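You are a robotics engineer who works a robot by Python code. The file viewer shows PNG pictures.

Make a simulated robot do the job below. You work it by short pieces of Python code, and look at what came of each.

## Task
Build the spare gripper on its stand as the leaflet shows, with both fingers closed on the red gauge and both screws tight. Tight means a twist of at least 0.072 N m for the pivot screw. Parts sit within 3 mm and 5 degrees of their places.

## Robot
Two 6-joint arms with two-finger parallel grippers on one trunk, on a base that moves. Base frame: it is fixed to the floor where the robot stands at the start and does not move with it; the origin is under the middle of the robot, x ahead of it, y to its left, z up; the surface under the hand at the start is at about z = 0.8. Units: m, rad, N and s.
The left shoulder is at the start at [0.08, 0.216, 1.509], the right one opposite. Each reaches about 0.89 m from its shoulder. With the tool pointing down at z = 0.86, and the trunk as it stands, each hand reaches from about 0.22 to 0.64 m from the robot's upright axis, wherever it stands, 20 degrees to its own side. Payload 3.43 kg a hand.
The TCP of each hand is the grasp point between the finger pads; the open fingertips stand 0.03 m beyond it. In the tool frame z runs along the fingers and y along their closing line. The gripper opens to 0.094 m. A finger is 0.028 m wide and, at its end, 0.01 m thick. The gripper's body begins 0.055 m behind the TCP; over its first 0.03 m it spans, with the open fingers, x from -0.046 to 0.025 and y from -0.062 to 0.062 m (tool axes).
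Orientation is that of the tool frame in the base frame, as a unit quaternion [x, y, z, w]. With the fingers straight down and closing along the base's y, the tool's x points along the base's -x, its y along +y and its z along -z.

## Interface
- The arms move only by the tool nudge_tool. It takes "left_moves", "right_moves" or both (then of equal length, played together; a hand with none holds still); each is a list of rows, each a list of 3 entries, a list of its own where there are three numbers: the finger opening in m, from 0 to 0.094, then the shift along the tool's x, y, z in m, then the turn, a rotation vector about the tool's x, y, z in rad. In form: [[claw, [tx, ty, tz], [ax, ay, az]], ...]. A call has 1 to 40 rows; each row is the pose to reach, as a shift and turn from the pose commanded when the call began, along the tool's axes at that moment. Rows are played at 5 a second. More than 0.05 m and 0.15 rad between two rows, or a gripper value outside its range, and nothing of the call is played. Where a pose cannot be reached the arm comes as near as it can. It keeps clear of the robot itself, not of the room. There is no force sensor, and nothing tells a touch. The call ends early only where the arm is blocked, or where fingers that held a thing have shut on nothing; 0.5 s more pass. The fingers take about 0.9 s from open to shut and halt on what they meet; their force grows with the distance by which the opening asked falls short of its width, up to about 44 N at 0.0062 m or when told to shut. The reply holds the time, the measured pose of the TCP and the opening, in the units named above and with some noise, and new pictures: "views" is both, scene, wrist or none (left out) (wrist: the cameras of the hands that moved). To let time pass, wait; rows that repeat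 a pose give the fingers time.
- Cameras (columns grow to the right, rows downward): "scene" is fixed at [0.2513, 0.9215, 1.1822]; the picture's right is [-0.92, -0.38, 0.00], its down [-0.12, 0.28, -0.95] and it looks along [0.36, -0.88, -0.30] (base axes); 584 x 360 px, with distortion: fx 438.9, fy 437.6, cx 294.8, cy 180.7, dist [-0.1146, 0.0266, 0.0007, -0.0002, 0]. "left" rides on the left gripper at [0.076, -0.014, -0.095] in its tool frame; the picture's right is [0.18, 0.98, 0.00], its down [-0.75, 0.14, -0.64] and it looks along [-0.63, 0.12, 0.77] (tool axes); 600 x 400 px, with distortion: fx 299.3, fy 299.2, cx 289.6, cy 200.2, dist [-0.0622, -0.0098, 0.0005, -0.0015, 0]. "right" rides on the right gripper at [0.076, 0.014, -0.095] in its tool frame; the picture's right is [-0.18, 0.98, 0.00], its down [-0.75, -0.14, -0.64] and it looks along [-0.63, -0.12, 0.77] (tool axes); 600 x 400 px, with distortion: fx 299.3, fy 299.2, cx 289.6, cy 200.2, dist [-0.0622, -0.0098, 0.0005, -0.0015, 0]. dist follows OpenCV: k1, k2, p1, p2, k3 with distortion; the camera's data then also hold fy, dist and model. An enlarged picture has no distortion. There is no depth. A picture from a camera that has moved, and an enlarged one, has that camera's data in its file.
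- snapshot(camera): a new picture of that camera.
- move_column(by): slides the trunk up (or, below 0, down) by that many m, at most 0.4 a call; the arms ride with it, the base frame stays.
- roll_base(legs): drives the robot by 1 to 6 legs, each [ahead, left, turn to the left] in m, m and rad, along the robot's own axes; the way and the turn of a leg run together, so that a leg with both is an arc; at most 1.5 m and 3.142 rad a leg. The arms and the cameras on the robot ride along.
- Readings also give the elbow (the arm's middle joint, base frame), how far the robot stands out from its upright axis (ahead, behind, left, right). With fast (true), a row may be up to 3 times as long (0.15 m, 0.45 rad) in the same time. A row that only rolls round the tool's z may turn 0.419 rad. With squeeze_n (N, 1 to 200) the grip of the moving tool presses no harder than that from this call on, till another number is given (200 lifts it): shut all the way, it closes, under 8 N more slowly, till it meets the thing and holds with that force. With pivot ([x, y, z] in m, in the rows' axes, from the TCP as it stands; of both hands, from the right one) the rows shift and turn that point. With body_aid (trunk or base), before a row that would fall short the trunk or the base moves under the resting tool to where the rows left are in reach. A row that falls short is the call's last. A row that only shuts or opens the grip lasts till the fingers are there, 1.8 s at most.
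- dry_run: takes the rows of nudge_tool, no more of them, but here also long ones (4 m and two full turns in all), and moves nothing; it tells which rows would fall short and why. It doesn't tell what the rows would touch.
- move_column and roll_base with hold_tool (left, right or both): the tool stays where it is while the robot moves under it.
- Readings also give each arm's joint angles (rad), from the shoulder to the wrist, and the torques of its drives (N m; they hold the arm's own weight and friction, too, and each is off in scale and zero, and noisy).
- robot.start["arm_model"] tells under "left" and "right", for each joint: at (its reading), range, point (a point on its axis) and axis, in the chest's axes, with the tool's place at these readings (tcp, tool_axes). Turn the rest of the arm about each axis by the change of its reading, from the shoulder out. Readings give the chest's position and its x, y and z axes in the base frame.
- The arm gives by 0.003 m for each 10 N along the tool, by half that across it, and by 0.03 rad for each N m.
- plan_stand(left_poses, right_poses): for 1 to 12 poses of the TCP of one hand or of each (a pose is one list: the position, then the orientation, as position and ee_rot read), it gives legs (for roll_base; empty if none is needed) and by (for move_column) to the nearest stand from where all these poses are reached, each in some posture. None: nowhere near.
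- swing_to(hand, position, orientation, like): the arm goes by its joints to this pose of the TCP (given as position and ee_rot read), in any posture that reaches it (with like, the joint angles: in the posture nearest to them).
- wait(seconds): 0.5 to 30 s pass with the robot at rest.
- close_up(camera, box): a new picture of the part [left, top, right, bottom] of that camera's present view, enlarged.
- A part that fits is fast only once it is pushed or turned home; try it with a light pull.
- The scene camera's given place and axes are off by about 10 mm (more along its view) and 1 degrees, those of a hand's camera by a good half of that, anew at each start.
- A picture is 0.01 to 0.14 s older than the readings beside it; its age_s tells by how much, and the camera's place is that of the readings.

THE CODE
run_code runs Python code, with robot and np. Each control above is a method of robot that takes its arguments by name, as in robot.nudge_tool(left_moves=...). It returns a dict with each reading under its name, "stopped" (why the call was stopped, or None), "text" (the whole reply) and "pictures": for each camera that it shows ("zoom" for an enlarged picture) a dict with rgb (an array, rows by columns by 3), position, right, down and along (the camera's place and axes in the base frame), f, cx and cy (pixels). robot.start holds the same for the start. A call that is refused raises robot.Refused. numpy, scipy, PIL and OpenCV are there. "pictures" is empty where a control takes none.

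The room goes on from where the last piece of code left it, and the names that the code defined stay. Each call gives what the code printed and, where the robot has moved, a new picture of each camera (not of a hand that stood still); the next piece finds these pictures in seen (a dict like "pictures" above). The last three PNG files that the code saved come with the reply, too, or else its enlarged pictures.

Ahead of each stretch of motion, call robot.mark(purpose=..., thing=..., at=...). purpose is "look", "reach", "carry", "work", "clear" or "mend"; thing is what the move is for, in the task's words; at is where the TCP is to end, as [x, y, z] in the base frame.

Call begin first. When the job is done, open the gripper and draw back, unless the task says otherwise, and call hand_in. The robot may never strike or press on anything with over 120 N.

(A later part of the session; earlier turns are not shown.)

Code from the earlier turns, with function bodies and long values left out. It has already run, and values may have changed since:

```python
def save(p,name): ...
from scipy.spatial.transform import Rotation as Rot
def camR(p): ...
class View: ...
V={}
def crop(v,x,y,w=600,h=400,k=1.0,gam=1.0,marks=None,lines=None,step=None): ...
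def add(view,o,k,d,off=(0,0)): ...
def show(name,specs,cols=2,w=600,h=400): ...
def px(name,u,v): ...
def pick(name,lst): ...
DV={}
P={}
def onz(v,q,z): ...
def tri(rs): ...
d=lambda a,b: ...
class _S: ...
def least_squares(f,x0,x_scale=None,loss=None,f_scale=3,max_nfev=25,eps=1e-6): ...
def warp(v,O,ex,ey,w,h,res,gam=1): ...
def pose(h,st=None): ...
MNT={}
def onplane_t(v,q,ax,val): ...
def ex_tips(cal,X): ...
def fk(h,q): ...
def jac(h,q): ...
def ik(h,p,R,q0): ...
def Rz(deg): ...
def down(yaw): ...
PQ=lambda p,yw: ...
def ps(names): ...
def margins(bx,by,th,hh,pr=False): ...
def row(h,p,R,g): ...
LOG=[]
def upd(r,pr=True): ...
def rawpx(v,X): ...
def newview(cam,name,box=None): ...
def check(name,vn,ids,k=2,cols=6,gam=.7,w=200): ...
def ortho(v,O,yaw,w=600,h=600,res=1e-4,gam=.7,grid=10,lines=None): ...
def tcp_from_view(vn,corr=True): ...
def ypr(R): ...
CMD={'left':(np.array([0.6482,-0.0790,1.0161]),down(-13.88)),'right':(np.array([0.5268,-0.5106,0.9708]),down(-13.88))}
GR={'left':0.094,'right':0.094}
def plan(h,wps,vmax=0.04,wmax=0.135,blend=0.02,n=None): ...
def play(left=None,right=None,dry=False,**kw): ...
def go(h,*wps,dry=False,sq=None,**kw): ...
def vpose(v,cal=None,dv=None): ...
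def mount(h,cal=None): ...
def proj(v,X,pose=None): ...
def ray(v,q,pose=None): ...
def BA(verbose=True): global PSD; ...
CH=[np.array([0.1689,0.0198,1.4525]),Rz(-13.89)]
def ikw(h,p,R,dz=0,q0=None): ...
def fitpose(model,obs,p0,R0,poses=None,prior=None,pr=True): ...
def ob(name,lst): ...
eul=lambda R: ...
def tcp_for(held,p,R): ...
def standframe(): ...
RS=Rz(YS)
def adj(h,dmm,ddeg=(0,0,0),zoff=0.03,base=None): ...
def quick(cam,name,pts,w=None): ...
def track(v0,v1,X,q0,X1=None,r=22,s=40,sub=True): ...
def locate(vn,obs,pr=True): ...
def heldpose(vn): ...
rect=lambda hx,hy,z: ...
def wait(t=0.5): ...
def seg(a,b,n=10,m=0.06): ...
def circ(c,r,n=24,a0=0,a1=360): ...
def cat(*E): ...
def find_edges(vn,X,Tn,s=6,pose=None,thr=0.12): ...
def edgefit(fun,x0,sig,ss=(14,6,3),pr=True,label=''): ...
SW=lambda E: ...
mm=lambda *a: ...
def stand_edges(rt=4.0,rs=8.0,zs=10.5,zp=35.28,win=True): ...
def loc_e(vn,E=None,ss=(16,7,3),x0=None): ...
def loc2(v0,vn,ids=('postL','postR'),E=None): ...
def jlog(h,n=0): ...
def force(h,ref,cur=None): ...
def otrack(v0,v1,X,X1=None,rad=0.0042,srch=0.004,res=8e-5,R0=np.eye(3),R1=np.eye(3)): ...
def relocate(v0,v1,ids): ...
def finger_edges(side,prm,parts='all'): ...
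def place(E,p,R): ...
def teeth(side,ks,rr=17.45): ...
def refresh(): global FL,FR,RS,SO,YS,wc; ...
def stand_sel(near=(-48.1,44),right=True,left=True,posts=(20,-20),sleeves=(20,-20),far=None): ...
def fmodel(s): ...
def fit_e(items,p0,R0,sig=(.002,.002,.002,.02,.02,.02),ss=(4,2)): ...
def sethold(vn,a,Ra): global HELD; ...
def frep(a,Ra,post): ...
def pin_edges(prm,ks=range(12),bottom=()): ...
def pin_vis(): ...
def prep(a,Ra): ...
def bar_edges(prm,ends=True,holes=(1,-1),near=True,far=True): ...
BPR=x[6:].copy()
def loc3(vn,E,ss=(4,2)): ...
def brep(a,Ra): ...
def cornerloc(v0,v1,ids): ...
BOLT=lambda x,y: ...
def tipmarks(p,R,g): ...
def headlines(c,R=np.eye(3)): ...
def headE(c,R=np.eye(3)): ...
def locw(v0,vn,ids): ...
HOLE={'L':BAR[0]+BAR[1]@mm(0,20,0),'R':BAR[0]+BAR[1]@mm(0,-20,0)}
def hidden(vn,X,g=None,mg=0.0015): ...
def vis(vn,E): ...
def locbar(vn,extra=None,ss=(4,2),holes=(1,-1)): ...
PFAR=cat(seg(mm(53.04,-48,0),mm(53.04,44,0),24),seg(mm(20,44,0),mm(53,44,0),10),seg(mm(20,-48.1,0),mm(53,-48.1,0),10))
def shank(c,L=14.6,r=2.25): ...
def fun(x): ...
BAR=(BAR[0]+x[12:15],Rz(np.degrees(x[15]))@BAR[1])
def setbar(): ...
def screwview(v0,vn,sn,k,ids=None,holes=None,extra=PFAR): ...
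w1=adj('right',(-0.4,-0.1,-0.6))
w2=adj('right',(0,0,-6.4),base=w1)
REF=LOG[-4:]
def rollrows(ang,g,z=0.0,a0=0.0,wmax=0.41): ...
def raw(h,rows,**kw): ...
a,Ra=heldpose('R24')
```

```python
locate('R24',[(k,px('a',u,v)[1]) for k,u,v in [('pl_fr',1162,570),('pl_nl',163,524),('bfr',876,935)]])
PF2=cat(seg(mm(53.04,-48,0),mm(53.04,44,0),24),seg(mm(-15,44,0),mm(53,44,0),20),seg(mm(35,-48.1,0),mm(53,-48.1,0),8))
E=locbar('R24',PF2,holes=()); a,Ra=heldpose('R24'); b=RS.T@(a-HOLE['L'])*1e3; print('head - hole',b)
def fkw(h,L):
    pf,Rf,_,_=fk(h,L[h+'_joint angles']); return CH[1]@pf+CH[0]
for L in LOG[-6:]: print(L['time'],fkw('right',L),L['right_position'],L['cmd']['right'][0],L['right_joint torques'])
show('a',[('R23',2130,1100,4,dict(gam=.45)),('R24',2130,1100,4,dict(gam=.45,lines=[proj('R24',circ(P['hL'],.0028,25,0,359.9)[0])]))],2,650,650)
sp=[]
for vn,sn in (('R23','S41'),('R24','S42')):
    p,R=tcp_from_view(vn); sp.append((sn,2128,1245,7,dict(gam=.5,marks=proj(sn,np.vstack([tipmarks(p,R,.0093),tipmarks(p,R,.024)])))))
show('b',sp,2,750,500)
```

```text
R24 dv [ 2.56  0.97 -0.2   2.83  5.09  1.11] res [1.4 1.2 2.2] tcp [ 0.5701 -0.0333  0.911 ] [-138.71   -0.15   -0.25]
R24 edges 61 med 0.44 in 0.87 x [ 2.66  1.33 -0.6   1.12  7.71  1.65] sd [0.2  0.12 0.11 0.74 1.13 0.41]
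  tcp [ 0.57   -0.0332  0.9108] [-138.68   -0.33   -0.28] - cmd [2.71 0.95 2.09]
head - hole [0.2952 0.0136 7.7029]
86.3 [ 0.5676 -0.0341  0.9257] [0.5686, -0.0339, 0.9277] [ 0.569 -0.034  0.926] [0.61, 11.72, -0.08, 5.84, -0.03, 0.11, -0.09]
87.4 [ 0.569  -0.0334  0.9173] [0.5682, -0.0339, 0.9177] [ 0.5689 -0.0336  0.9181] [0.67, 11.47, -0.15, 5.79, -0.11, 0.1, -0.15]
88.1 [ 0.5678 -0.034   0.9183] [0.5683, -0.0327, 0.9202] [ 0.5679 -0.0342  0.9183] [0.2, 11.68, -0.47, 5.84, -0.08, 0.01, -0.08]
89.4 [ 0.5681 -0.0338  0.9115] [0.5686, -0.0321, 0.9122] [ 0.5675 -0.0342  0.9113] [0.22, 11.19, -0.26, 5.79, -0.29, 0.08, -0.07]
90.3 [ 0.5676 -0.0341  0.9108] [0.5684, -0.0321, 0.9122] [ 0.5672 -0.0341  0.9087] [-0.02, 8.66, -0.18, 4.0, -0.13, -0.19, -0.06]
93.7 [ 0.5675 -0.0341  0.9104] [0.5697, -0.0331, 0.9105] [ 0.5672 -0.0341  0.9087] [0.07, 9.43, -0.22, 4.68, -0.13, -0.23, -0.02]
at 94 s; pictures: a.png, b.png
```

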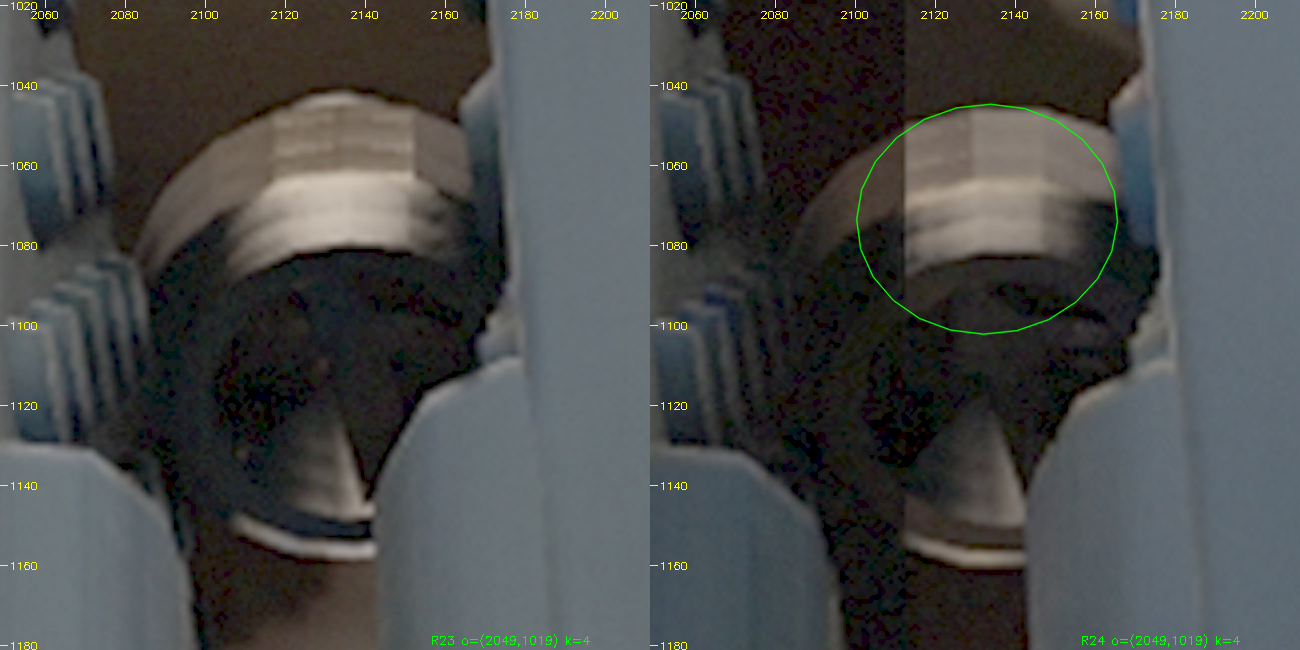

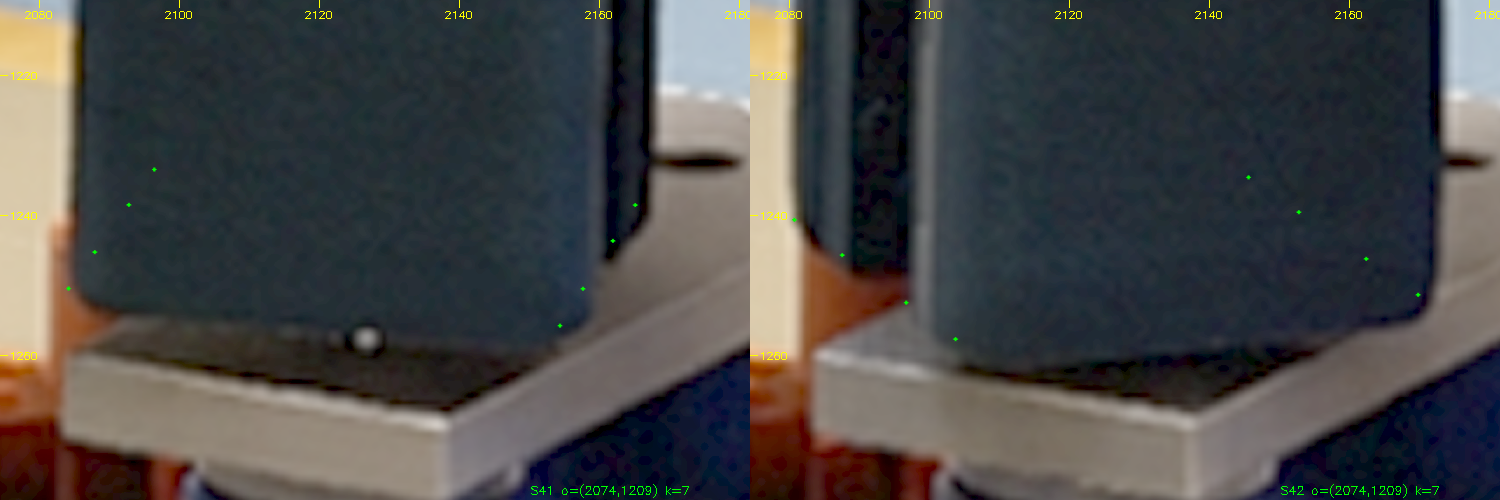

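```python
go('right',adj('right',(0.35,0,3.3)),n=3)
print('F',force('right',REF),fkw('right',LOG[-1]))
newview('right','R25',(240,0,440,200))
def locfrom(v0,vn,E,**kw):
    """start from the pose of v0 moved as the joints tell, then edges"""
    p0,R0=tcp_from_view(v0); h=V[vn].cam
    f=lambda v:fk(h,V[v].st[h+'_joint angles'])[:2]
    (a0,A0),(a1,A1)=f(v0),f(vn)
    p=p0+CH[1]@(a1-a0); R=CH[1]@A1@A0.T@CH[1].T@R0; c,Rm=MNT[h]
    DV[vn]=np.r_[p+R@c-V[vn].C,Rot.from_matrix(R@Rm@V[vn].R.T).as_rotvec()]
    o=[]
    for k in ('pl_fr','pl_fl'):
        P['_'+k]=P[k]+RS@mm(-6,6 if k=='pl_fr' else -6,0.3); q,m=otrack(v0,vn,P['_'+k],rad=.0045,srch=.003)
        if m>0.6: o.append(('_'+k,q))
    if o:
        x0=DV[vn].copy(); X=np.array([P[k] for k,q in o]); Q=np.array([q for k,q in o])
        DV[vn]=least_squares(lambda x:np.r_[((proj(vn,X,vpose(vn,None,x))-Q)/1.0).ravel(),(x-x0)/np.array([.0006]*3+[.001]*3)],x0).x
    return locbar(vn,E,**kw)
E=locfrom('R24','R25',PF2,holes=()); a,Ra=heldpose('R25'); b=RS.T@(a-HOLE['L'])*1e3; print('head - hole',b)
show('a',[('R24',2130,1100,4,dict(gam=.45)),('R25',2130,1100,4,dict(gam=.45,lines=[proj('R25',circ(P['hL'],.0028,25,0,359.9)[0])]))],2,650,650)
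```

```text
t 94.8 rows 3 stopped None
  * right joints allow a turn about the tool's z of [0.0, -5.76]
  right cmd [ 0.5676 -0.0342  0.912 ] err mm [ 1.6 -0.  -0.8] ypr [-138.67    0.21    0.08] open 0.008 
    q [-0.679, 0.157, 0.0, 1.672, -0.002, -1.826, 2.857] tq [0.07, 12.13, -0.16, 6.19, -0.29, -0.86, -0.05]
F [ 3.4  2.9 -5.7] [ 0.5667 -0.0354  0.9109]
R25 edges 62 med 0.30 in 0.92 x [ 2.29  1.71 -0.   -2.83 11.98 -0.09] sd [0.16 0.1  0.09 0.63 0.94 0.38]
  tcp [ 0.5702 -0.0331  0.911 ] [-138.63   -0.46   -0.27] - cmd [ 2.58  1.08 -1.05]
head - hole [0.4608 0.0681 7.8688]
at 95 s; pictures: scene, a.png
```

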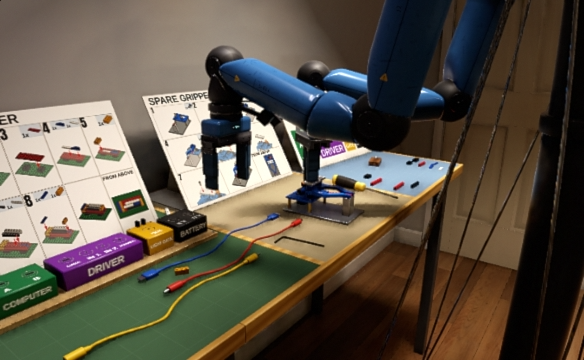

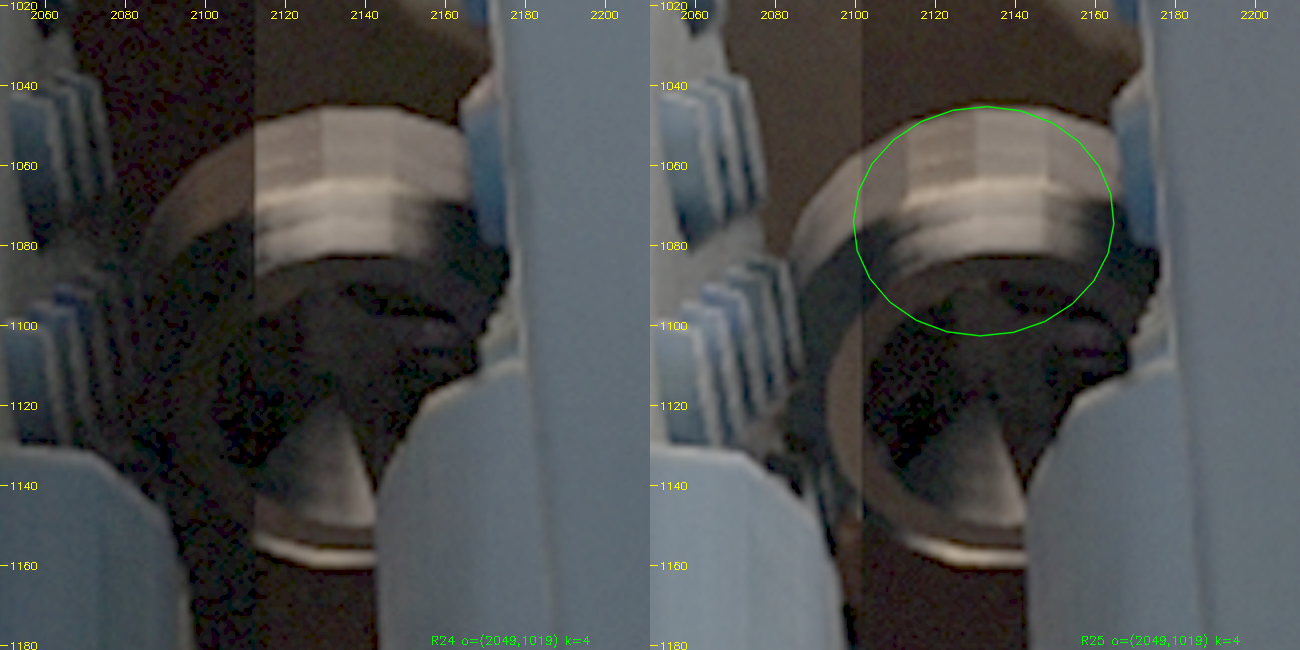

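```python
rows=[[0.016,[0,0,0.0013],[0,0,0]]]
rows=[[0.0,[0,0,0.0013],[0,0,0]],[0.016,[0,0,0.0013],[0,0,0]]]+rollrows(-5.72,0.016,0.0013)
raw('right',rows)
PFAR=cat(seg(mm(53.04,-48,-5),mm(53.04,44,-5),24),seg(mm(20,44,0),mm(53,44,0),10),seg(mm(20,-48.1,0),mm(53,-48.1,0),10))
def headfit(vn,k,zg,v0=None):
    c=HOLE[k]+mm(0,0,zg); best=None
    for dz in np.arange(-1.2,1.21,0.3):
        c1=c+mm(0,0,dz); E=vis(vn,headE(c1)) if False else headE(c1)
        q,n,ok=find_edges(vn,*E,3); sc=(ok&(abs(((proj(vn,E[0])-q)*n).sum(1))<1.6)).sum()
        if best is None or sc>best[0]: best=(sc,c1)
    c=best[1]; R=tcp_from_view(vn)[1]
    x,M=edgefit(lambda x:[(vn,None,*headE(c+R[:,1]*x[0]+[0,0,x[1]]))],np.zeros(2),[.0005,.001],ss=(3,2),label='head'); c=c+R[:,1]*x[0]+[0,0,x[1]]
    p,R=tcp_from_view(vn); print('head top above bar %.2f'%((c[2]-HOLE[k][2])*1e3),'in tool',(R.T@(c-p)*1e3).round(2)); return c
newview('right','R26',(245,0,430,180)); quick('scene','S43',[HOLE['L']+mm(-10,0,10)])
locbar('R23',PFAR,holes=(-1,),ss=(7,3,2))
E=locfrom('R23','R26',PFAR,holes=(-1,)); print(fkw('right',LOG[-1]))
c=headfit('R23','L',8.2); c=headfit('R26','L',7.7)
p,R=tcp_from_view('R26')
show('a',[('R26',2130,1080,3,dict(gam=.45,lines=[proj('R26',L) for L in headlines(c)])),('R26',2400,750,.65,dict(gam=.6,marks=proj('R26',E[0])))],2,750,750)
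```

```text
t 98.8 stopped None err [1.2 0.6 0.9] ypr [-170.83   -0.26    0.32] cmd yaw -171.00 open 0.016 
    q [-0.679, 0.164, 0.0, 1.663, -0.002, -1.829, -2.864] tq [0.55, 11.76, -0.32, 6.16, -0.08, -0.04, -0.09]
R23 edges 91 med 0.29 in 0.82 x [ 1.59 -0.03 -0.55  2.07 12.74 -3.34] sd [0.13 0.11 0.05 0.57 0.77 0.38]
  tcp [ 0.5703 -0.0334  0.9114] [-171.28   -0.55   -0.17] - cmd [3.01 0.68 2.71]
R26 edges 91 med 0.26 in 0.82 x [ 3.17  1.6  -0.91  2.7  13.85 -3.92] sd [0.14 0.11 0.05 0.59 0.8  0.38]
  tcp [ 0.5709 -0.0339  0.9116] [-171.11   -0.8    -0.06] - cmd [3.28 0.3  0.85]
[ 0.568  -0.0348  0.911 ]
head edges 33 med 0.28 in 0.85 x [ 0.12 -0.02] sd [0.02 0.03]
head top above bar 7.58 in tool [-0.65 -0.19 27.35]
head edges 48 med 0.19 in 0.94 x [ 0.06 -0.06] sd [0.01 0.02]
head top above bar 6.74 in tool [-1.06 -0.84 28.33]
at 99 s; pictures: scene, right, a.png
```

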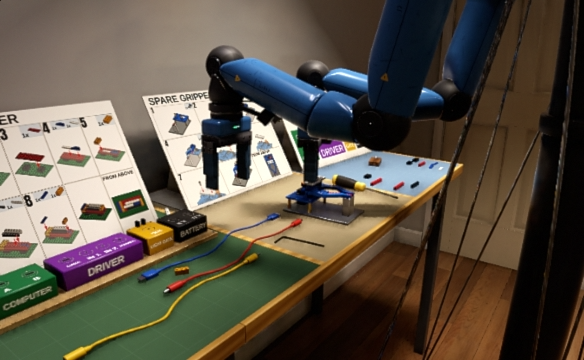

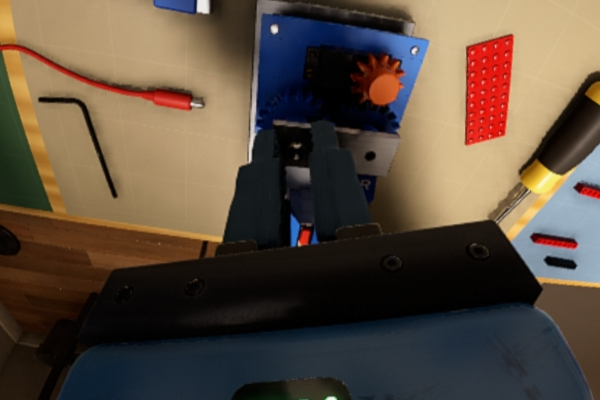

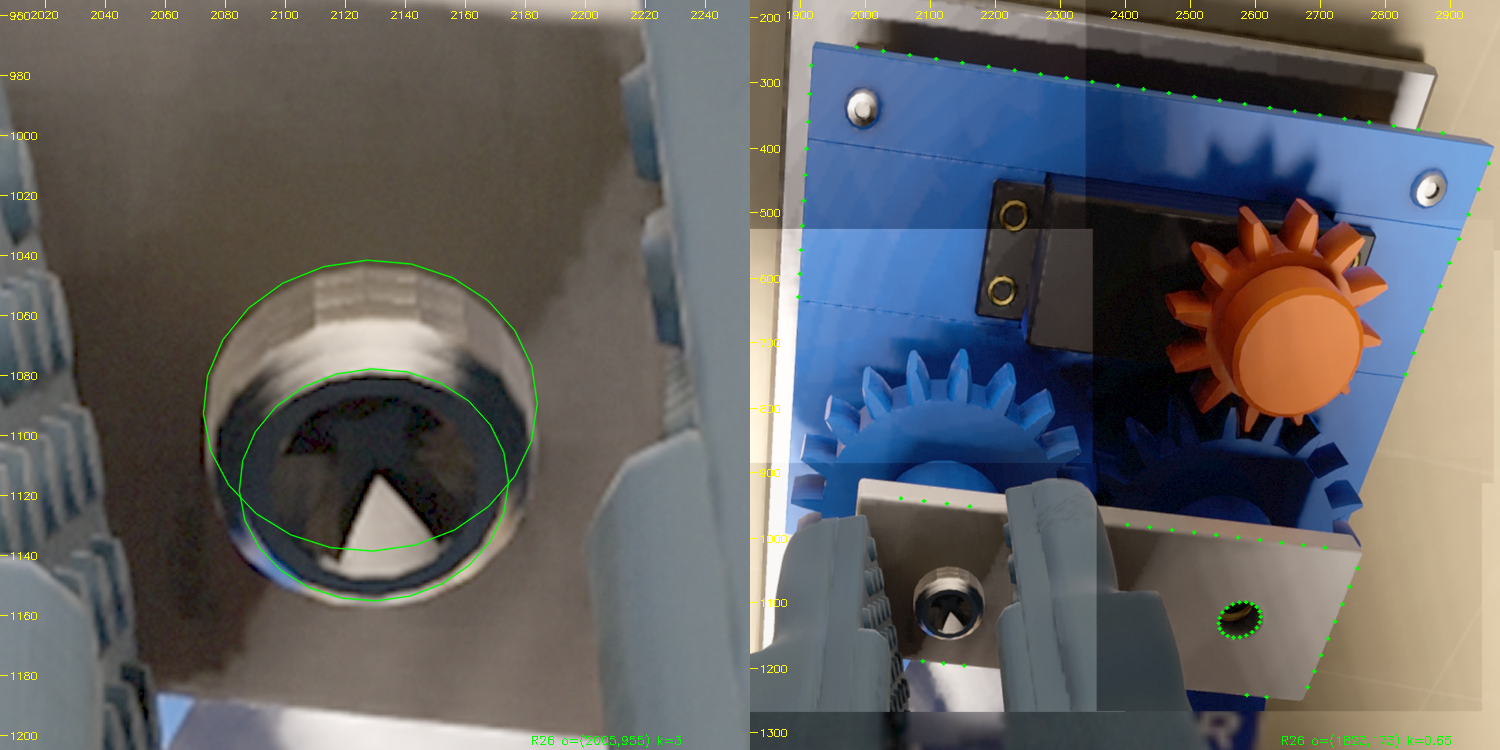

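```python
def shifted(rows,s): return [[g,[float(a+b) for a,b in zip(t,s)],w] for g,t,w in rows]
s=mm(-0.7,-0.55,0.8)
rows=[[0.016,[0,0,0],[0,0,0]],[0.0,[0,0,0],[0,0,0]]]+rollrows(5.72,0.0)
raw('right',shifted(rows,s)); print('F',force('right',REF),fkw('right',LOG[-1]))
quick('right','R27',[HOLE['L']+mm(0,0,6)])
raw('right',[[0.016,[0,0,0],[0,0,0]]]+rollrows(-5.72,0.016))
newview('right','R28',(245,0,430,180))
E=locfrom('R26','R28',PFAR,holes=(-1,)); print(fkw('right',LOG[-1]))
c=headfit('R28','L',6.0)
show('a',[('R26',2130,1100,3,dict(gam=.45)),('R27',2130,1100,3,dict(gam=.45)),('R28',2130,1100,3,dict(gam=.45,lines=[proj('R28',L) for L in headlines(c)]))],3,520,520)
```

```text
t 103.2 stopped None err [ 1.6 -0.9 -0.3] ypr [-139.25   -0.15    0.07] cmd yaw -138.73 open 0.0078 
    q [-0.682, 0.159, 0.0, 1.665, -0.002, -1.826, 2.868] tq [-0.58, 11.28, -0.31, 6.29, 0.56, -0.3, -0.05]
F [ 3.4 -1.7 -2. ] [ 0.5661 -0.0343  0.9096]
t 107.4 stopped None err [ 1.7  0.2 -0. ] ypr [-170.94   -0.22   -0.13] cmd yaw -171.00 open 0.0158 
    q [-0.679, 0.162, 0.0, 1.662, 0.002, -1.827, -2.861] tq [0.12, 12.69, -0.12, 5.71, -0.14, 0.13, -0.06]
R28 edges 91 med 0.36 in 0.82 x [ 3.24  0.33 -1.56 -4.3  11.88 -5.51] sd [0.14 0.11 0.05 0.6  0.79 0.39]
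  tcp [ 0.5707 -0.0332  0.9107] [-171.34   -0.91    0.  ] - cmd [3.86 0.57 0.74]
[ 0.567  -0.0344  0.9098]
head edges 47 med 0.17 in 0.98 x [ 0.06 -0.11] sd [0.01 0.02]
head top above bar 5.89 in tool [-0.92 -0.14 28.28]
at 107 s; pictures: scene, a.png
```

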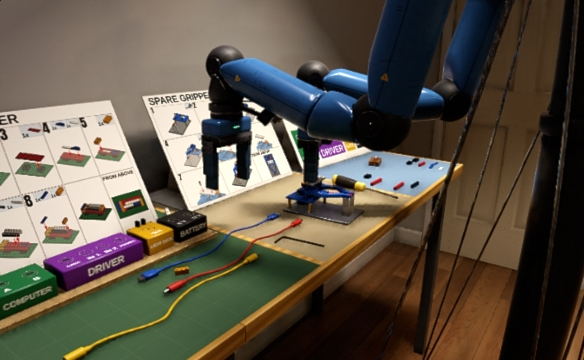

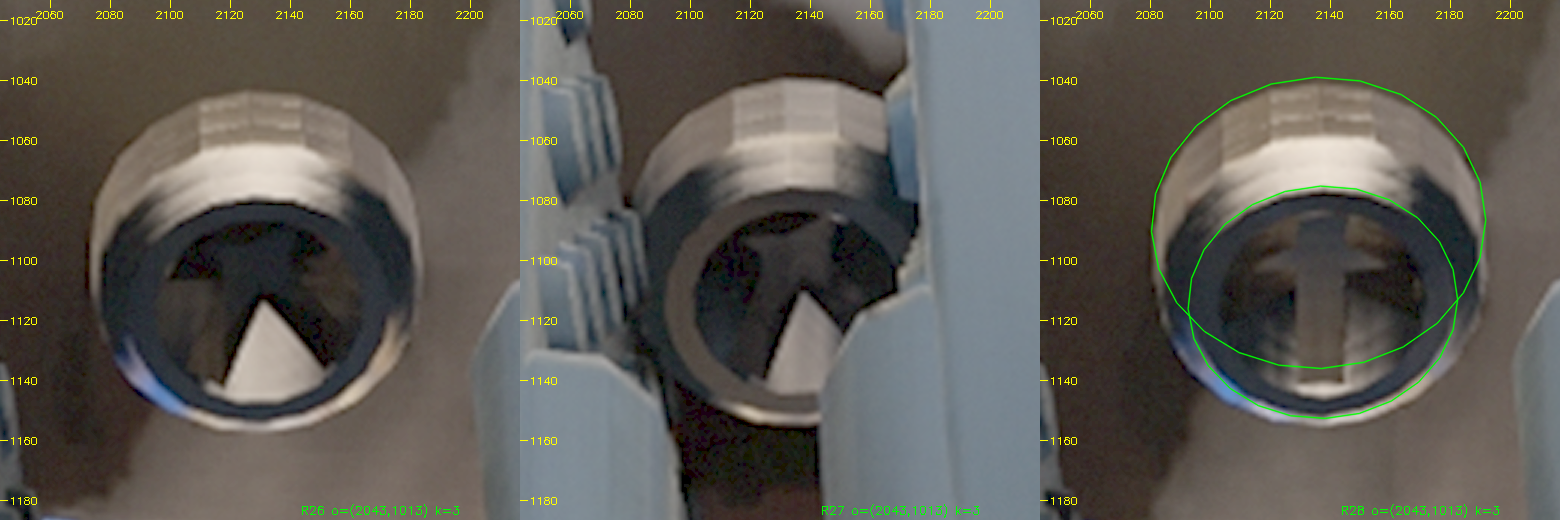

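```python
newview('scene','S44',(275,170,370,228))
SES=cat(seg(mm(-15.83,44,0),mm(53,44,0),20),seg(mm(-15.83,44,-5),mm(53,44,-5),20),seg(mm(53.04,44,0),mm(53.04,15,0),8),seg(mm(-15.83,44,0),mm(-15.83,25,0),8),seg(mm(53.04,44,0),mm(53.04,44,-5),4,.25))
def imshift(v0,v1,X,r=16):
    q=proj(v0,X); q1,m=track(v0,v1,X,q,r=r,s=8); return (q1-q).round(2),round(m,2)
for vn in ('S38','S41','S42','S43','S44'):
    print(vn,[imshift('S37',vn,X) for X in (P['pl_fl'],P['pl_nl'],P['blk_nr'],P['bnr'])])
print([imshift('S0','S44',X) for X in (P['pl_fl'],P['pl_nl'],P['base_nl'])])
p,R=tcp_from_view('R28')
show('b',[('S44',2128,1245,8,dict(gam=.45,marks=proj('S44',np.vstack([tipmarks(p,R,.017),tipmarks(p,R,.036)]))))],1,1100,700)
```

```text
S38 [(array([-0.01, -0.02]), 1.0), (array([-0.02, -0.  ]), 1.0), (array([0.02, 0.07]), 1.0), (array([-0.02, -0.06]), 1.0)]
S41 [(array([0.14, 0.21]), 1.0), (array([0.17, 0.23]), 0.99), (array([0.32, 0.11]), 1.0), (array([ 0.01, -0.06]), 1.0)]
S42 [(array([ 0.29, -0.26]), 1.0), (array([ 0.14, -0.21]), 0.94), (array([ 0.35, -0.21]), 1.0), (array([ 0.05, -0.23]), 1.0)]
S43 [(array([ 0.91, -0.15]), 1.0), (array([ 0.83, -0.03]), 0.99), (array([0.88, 0.06]), 1.0), (array([ 0.78, -0.05]), 1.0)]
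S44 [(array([ 1.55, -0.06]), 1.0), (array([ 1.34, -0.15]), 0.98), (array([ 1.39, -0.01]), 1.0), (array([ 1.25, -0.14]), 1.0)]
[(array([ 1.3 , -0.35]), 0.91), (array([-8.,  7.]), 0.47), (array([ 1.23, -0.17]), 0.98)]
at 107 s; pictures: b.png
```

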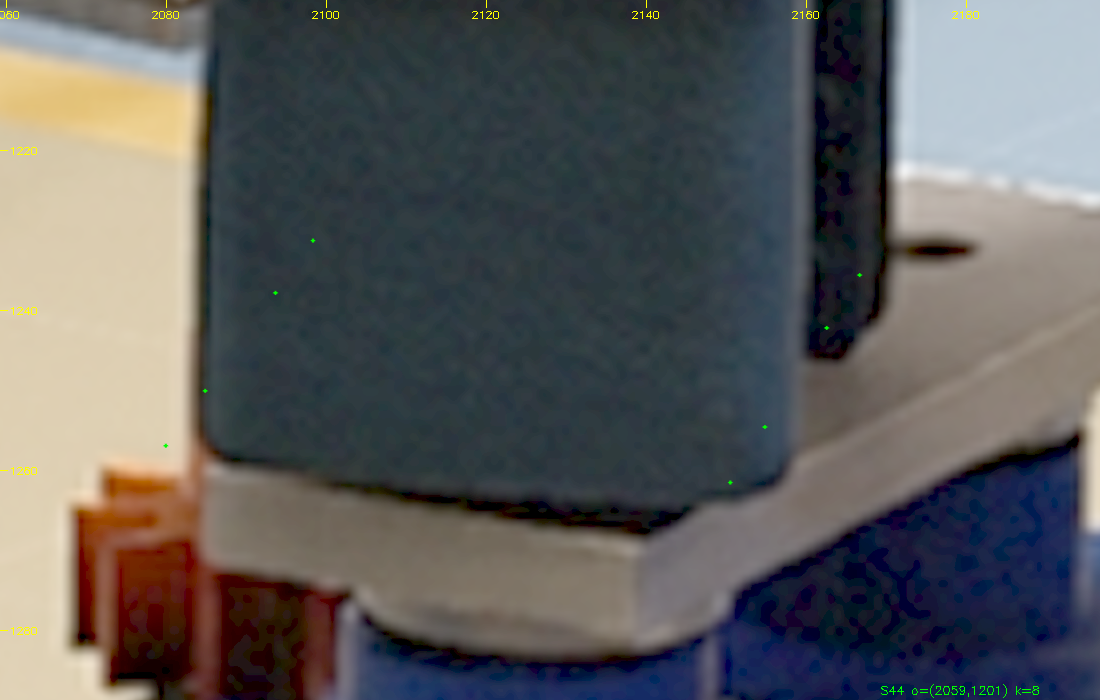

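```python
def locgen(vn,E,sr=0.0015,ss=(3,2),x0=None,pr=True):
    E=vis(vn,E); xs=DV[vn].copy()
    for s in ss:
        q,n,ok=find_edges(vn,*E,s,vpose(vn,None,xs))
        f=lambda x:np.r_[(((proj(vn,E[0],vpose(vn,None,x))-q)*n).sum(1)/0.6)[ok],x[:3]/.004,x[3:5]/sr,x[5]/.004]
        sol=least_squares(f,xs,loss='s',f_scale=2); xs=sol.x
    old=DV[vn]; DV[vn]=xs; p,R=tcp_from_view(vn); DV[vn]=old
    if pr: print(vn,'n',ok.sum(),'med %.2f'%np.median(abs(sol.fun[:-6])*.6),(xs*1e3).round(2),'tcp',p,'tip-hole',(RS.T@(p+R[:,2]*.03-HOLE['L'])*1e3).round(2))
    return xs
for vn in ('R19','R23','R26','R28'):
    locgen(vn,place(bar_edges(BPR,holes=(-1,)),*BAR),0.0003); locgen(vn,SW(PFAR),0.0003,ss=(6,3))
v='R26'
show('a',[(v,*proj(v,X),5,dict(gam=.6,marks=proj(v,np.vstack([place(bar_edges(BPR),*BAR)[0],SW(cat(PFAR,PF2))[0],[P['pl_fl'],P['pl_fr'],P['bfr'],P['bfl'],P['bnr']]])))) for X in (P['pl_fl']+mm(-3,-3,0),P['pl_fr']+mm(-3,3,0),P['bfr']+mm(-2,3,0),P['bfl']+mm(-1,-3,0),P['bnr']+mm(3,3,0),P['hR'])],3,500,450)
```

```text
R19 n 55 med 0.76 [  1.29  -1.4   -1.37  -0.03   0.16 -15.27] tcp [ 0.5704 -0.0335  0.9264] tip-hole [ 1.05 -0.28 19.84]
R19 n 39 med 0.08 [ 0.27 -0.09 -1.63  0.    0.   -0.73] tcp [ 0.5694 -0.0333  0.9261] tip-hole [ 0.   -0.26 19.58]
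R23 n 47 med 0.75 [  1.37   0.14   2.12   0.02   0.06 -11.12] tcp [ 0.5713 -0.0329  0.9131] tip-hole [1.98 0.62 6.6 ]
R23 n 44 med 0.11 [-0.59  0.35  0.11 -0.    0.02 -3.48] tcp [ 0.5693 -0.0332  0.9111] tip-hole [ 0.09 -0.07  4.58]
R26 n 47 med 0.80 [ 3.08  2.28  2.53  0.12  0.07 -9.54] tcp [ 0.5721 -0.033   0.9139] tip-hole [2.75 0.51 7.42]
R26 n 44 med 0.07 [ 0.79  2.08 -0.33 -0.    0.   -3.68] tcp [ 0.5698 -0.0337  0.9111] tip-hole [ 0.59 -0.52  4.56]
R28 n 47 med 0.73 [  2.98  -0.5    1.1    0.04   0.03 -14.79] tcp [ 0.5716 -0.0329  0.9124] tip-hole [2.06 0.7  5.9 ]
R28 n 44 med 0.13 [ 1.24 -0.44 -0.63 -0.01 -0.01 -5.85] tcp [ 0.5698 -0.0335  0.9107] tip-hole [ 0.43 -0.21  4.16]
at 107 s; pictures: a.png
```

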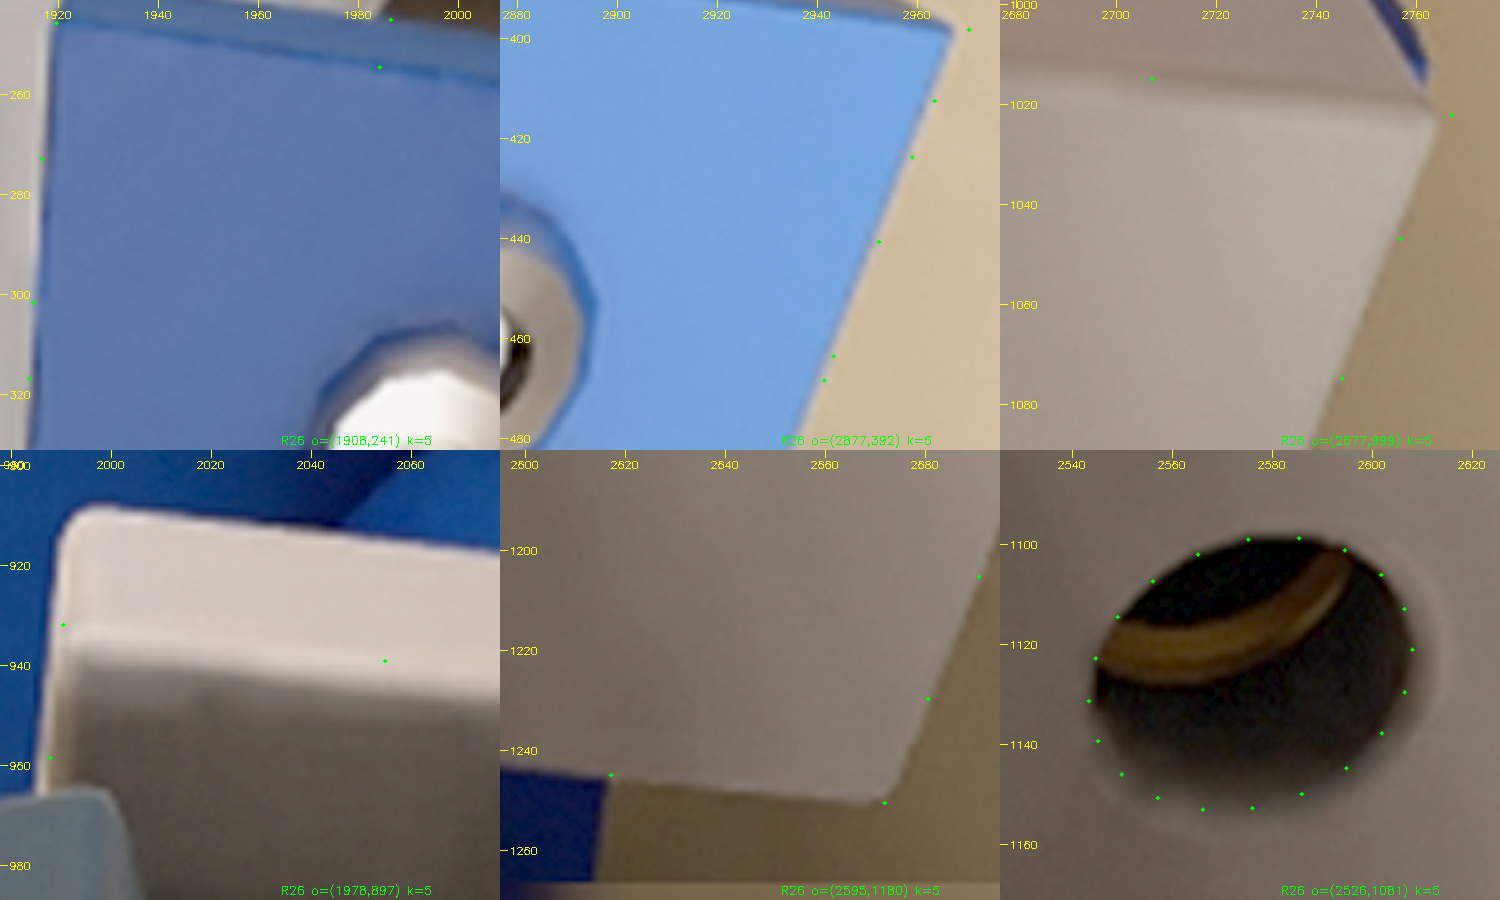

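```python
s=mm(0.25,0.1,0.6)
rows=[[0.016,[0,0,0],[0,0,0]],[0.0,[0,0,0],[0,0,0]]]+rollrows(4.55,0.0)
raw('right',shifted(rows,s)); print('F',force('right',REF),fkw('right',LOG[-1]))
newview('right','R29',(100,60,430,215)); quick('scene','S45',[HOLE['L']+mm(-10,0,0)]); V['S45'].tile(*rawpx(V['S45'],HOLE['L']),30)
show('b',[('S45',2128,1250,12,dict(gam=.5))],1,1300,800)
show('a',[('R29',1900,1000,.7,dict(gam=.6))],1,1500,800)
```

```text
t 111.5 stopped None err [3.1 0.4 0.5] ypr [-71.77  -0.09   0.07] cmd yaw -71.70 open 0.0079 
    q [-0.681, 0.161, 0.0, 1.662, -0.002, -1.82, 1.693] tq [1.21, 10.98, -0.37, 5.65, -0.39, -0.47, -0.04]
F [ 1.4  2.6 -1.5] [ 0.5678 -0.0339  0.9094]
at 112 s; pictures: scene, right, b.png, a.png
```

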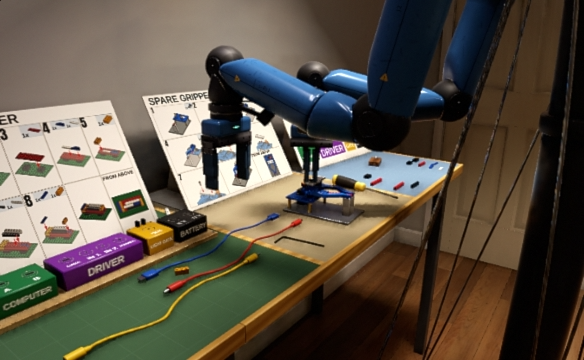

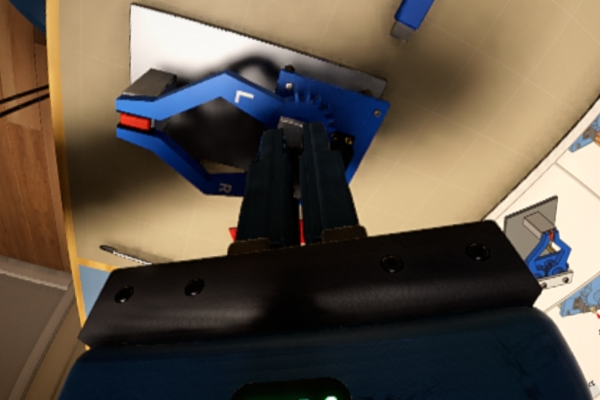

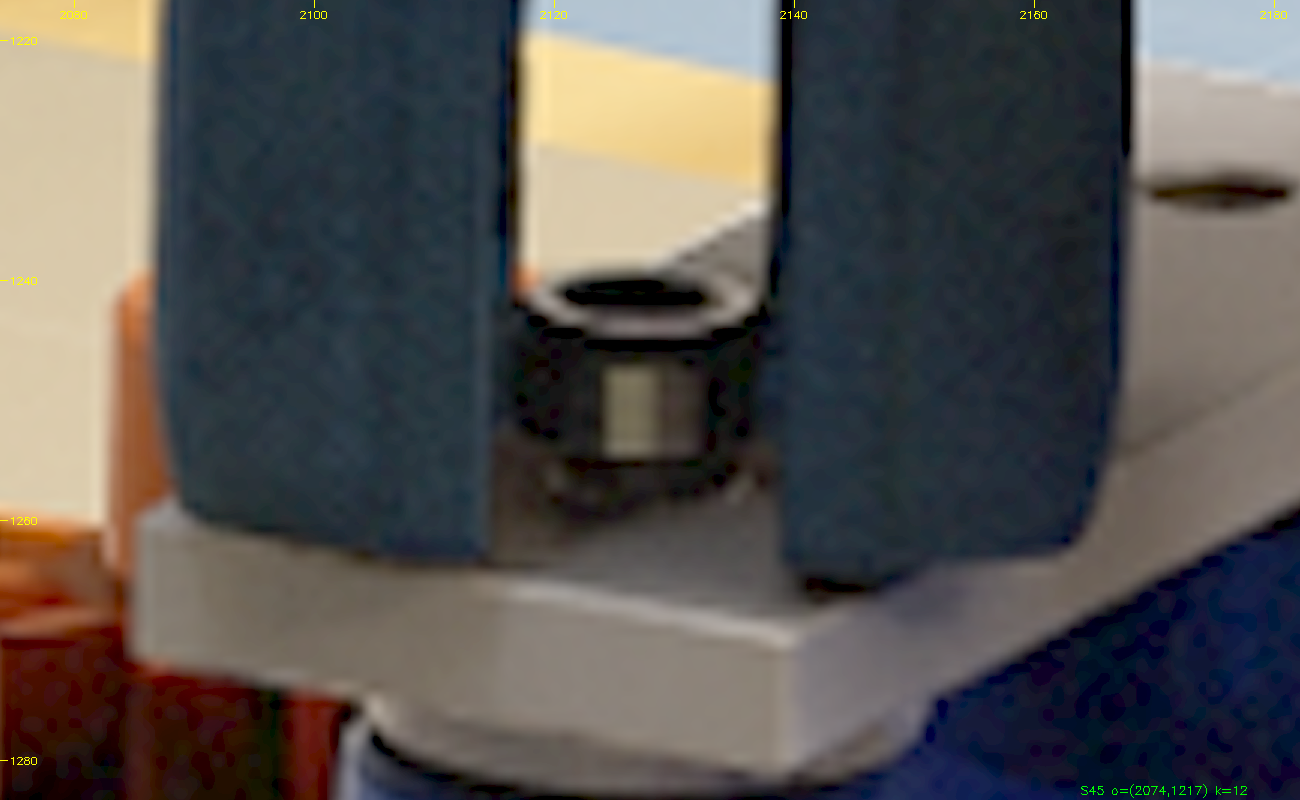

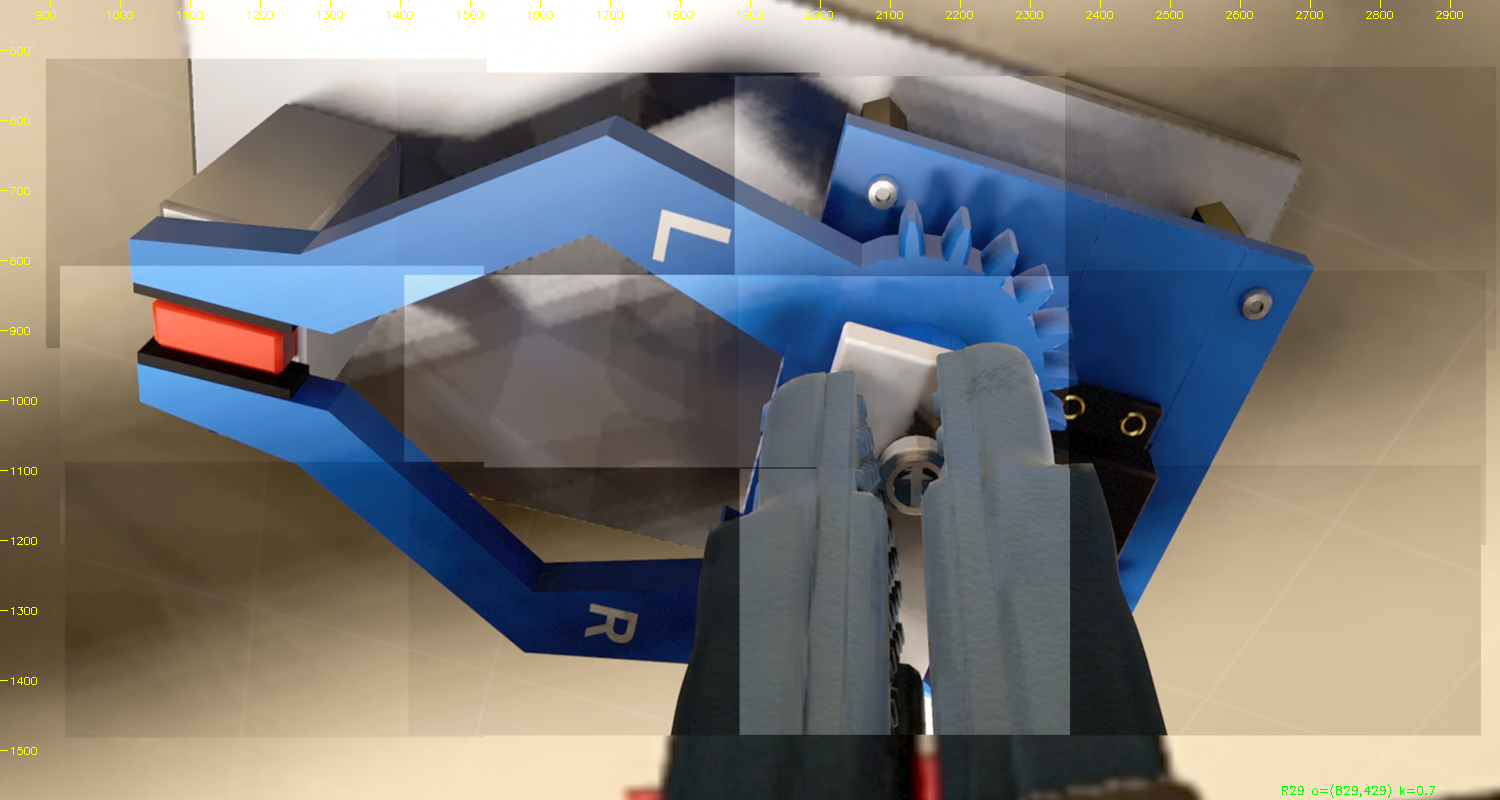

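```python
up=mm(0,0,-0.3)
raw('right',rollrows(1.17,0.0)+[[0.016,[0,0,0],[0,0,1.17]]]+shifted([[0.016,[0,0,0],[0,0,1.1]]]+rollrows(-5.65,0.016,a0=1.1),up)); print(fkw('right',LOG[-1]))
quick('right','R30',[HOLE['L']+mm(0,0,6)])
raw('right',[[0.0,[0,0,0],[0,0,0]]]+rollrows(5.72,0.0)); print('F',force('right',REF),fkw('right',LOG[-1]))
quick('right','R31',[HOLE['L']+mm(0,0,6)]); quick('scene','S46',[HOLE['L']+mm(-10,0,0)])
show('a',[(v,2130,1100,3,dict(gam=.45)) for v in ('R29','R30','R31')],3,520,520)
show('b',[('S46',2128,1250,10,dict(gam=.5))],1,1200,600)
print([imshift('S37','S46',X) for X in (P['pl_fl'],P['pl_nl'],P['blk_nr'],P['bnr'])])
```

```text
t 116.5 stopped None err [1.5 0.5 1.2] ypr [-170.82   -0.03    0.34] cmd yaw -171.00 open 0.0158 
    q [-0.684, 0.164, 0.0, 1.662, -0.005, -1.829, -2.862] tq [0.46, 12.35, -0.04, 6.11, -0.12, -0.01, 0.0]
[ 0.5673 -0.0335  0.9107]
t 120.9 stopped None err [ 1.5 -1.1  0.9] ypr [-138.78    0.03    0.25] cmd yaw -138.73 open 0.0078 
    q [-0.682, 0.159, 0.0, 1.665, -0.003, -1.82, 2.862] tq [0.5, 9.38, 0.05, 5.35, -0.08, -0.51, -0.06]
F [2.5 1.5 1. ] [ 0.5673 -0.034   0.9096]
[(array([1.53, 0.13]), 1.0), (array([1.59, 0.15]), 0.94), (array([1.77, 0.1 ]), 1.0), (array([1.39, 0.03]), 1.0)]
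at 121 s; pictures: scene, right, a.png, b.png
```

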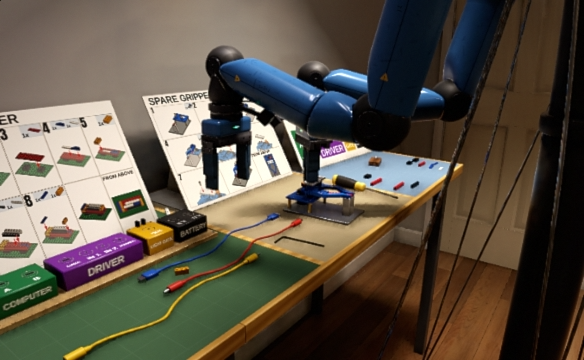

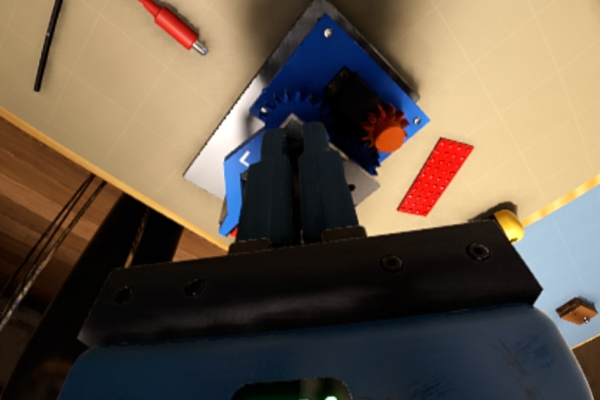

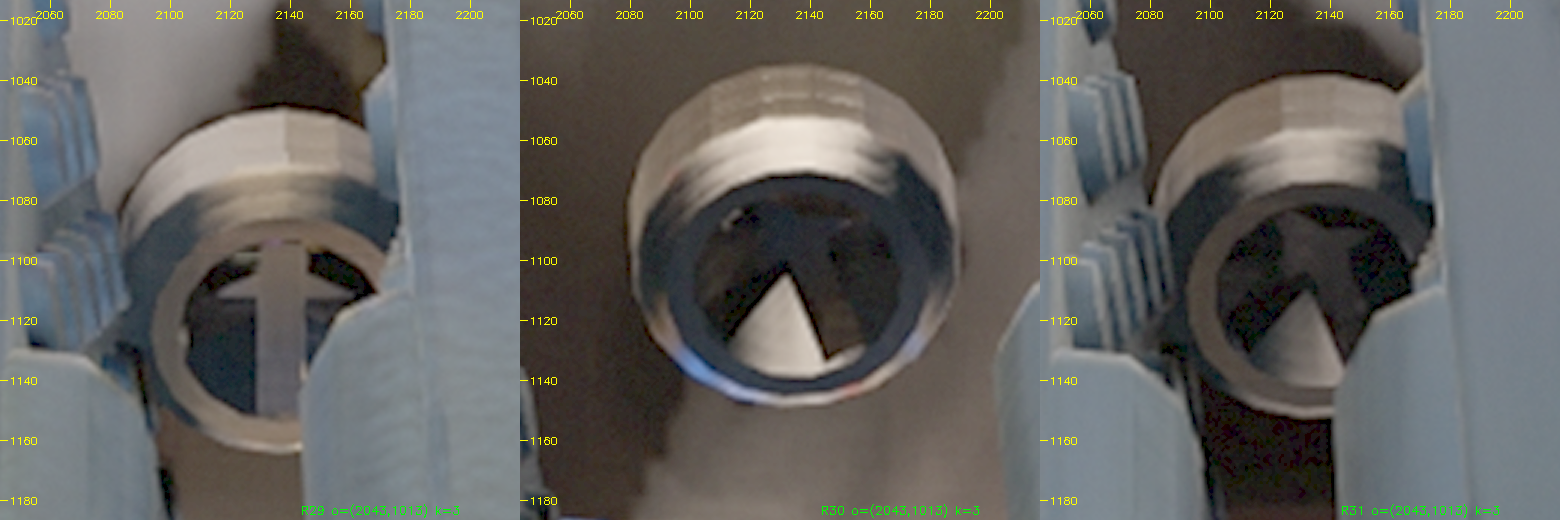

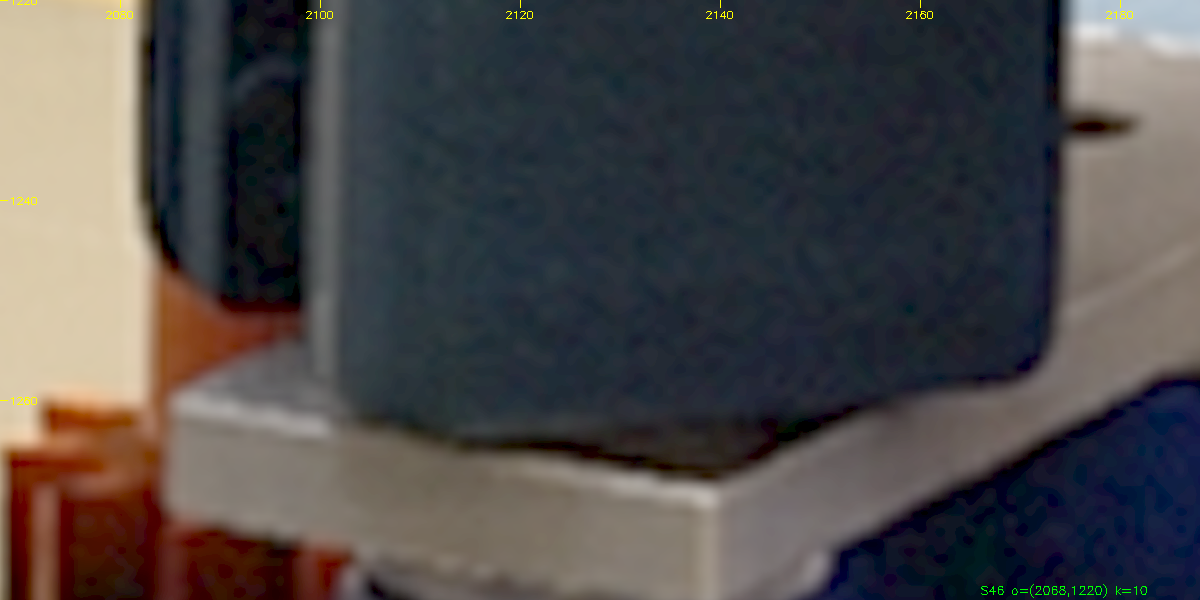

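```python
def back(s=(0,0,0),ang=5.72):
    return raw('right',[[0.016,[0,0,0],[0,0,0]]]+shifted([[0.016,[0,0,0],[0,0,-0.07]]]+rollrows(-(ang-0.07),0.016,a0=-0.07),mm(*s)))
def turn(ang=5.72,**kw):
    r=raw('right',[[0.0,[0,0,0],[0,0,0]]]+rollrows(ang,0.0),**kw); print('F',force('right',REF),fkw('right',LOG[-1])); return r
back(); print(fkw('right',LOG[-1])); quick('right','R32',[HOLE['L']+mm(0,0,6)])
turn(); quick('right','R33',[HOLE['L']+mm(0,0,6)]); quick('scene','S47',[HOLE['L']+mm(-10,0,0)])
show('a',[(v,2130,1100,3,dict(gam=.45)) for v in ('R32','R33')],3,520,520)
show('b',[('S47',2128,1250,10,dict(gam=.5))],1,1200,600)
print([imshift('S37','S47',X) for X in (P['pl_fl'],P['pl_nl'],P['blk_nr'],P['bnr'])])
```

```text
t 125.1 stopped None err [ 0.5 -0.6 -0.1] ypr [-171.05   -0.01    0.11] cmd yaw -171.00 open 0.0159 
    q [-0.682, 0.162, 0.0, 1.658, -0.003, -1.82, -2.861] tq [0.14, 12.32, -0.25, 5.61, -0.06, 0.09, -0.13]
[ 0.5676 -0.0338  0.9086]
t 129.4 stopped None err [-0.3  1.2 -1.3] ypr [-139.04   -0.21   -0.08] cmd yaw -138.73 open 0.0077 
    q [-0.682, 0.157, 0.0, 1.662, 0.0, -1.82, 2.866] tq [0.64, 14.22, -0.29, 7.35, -0.28, -0.07, -0.09]
F [ 0.1  0.9 -6.5] [ 0.5656 -0.0341  0.9078]
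[(array([2.81, 1.24]), 1.0), (array([3.62, 1.04]), 0.94), (array([3.96, 0.4 ]), 1.0), (array([2.47, 0.53]), 0.99)]
at 129 s; pictures: scene, a.png, b.png
```

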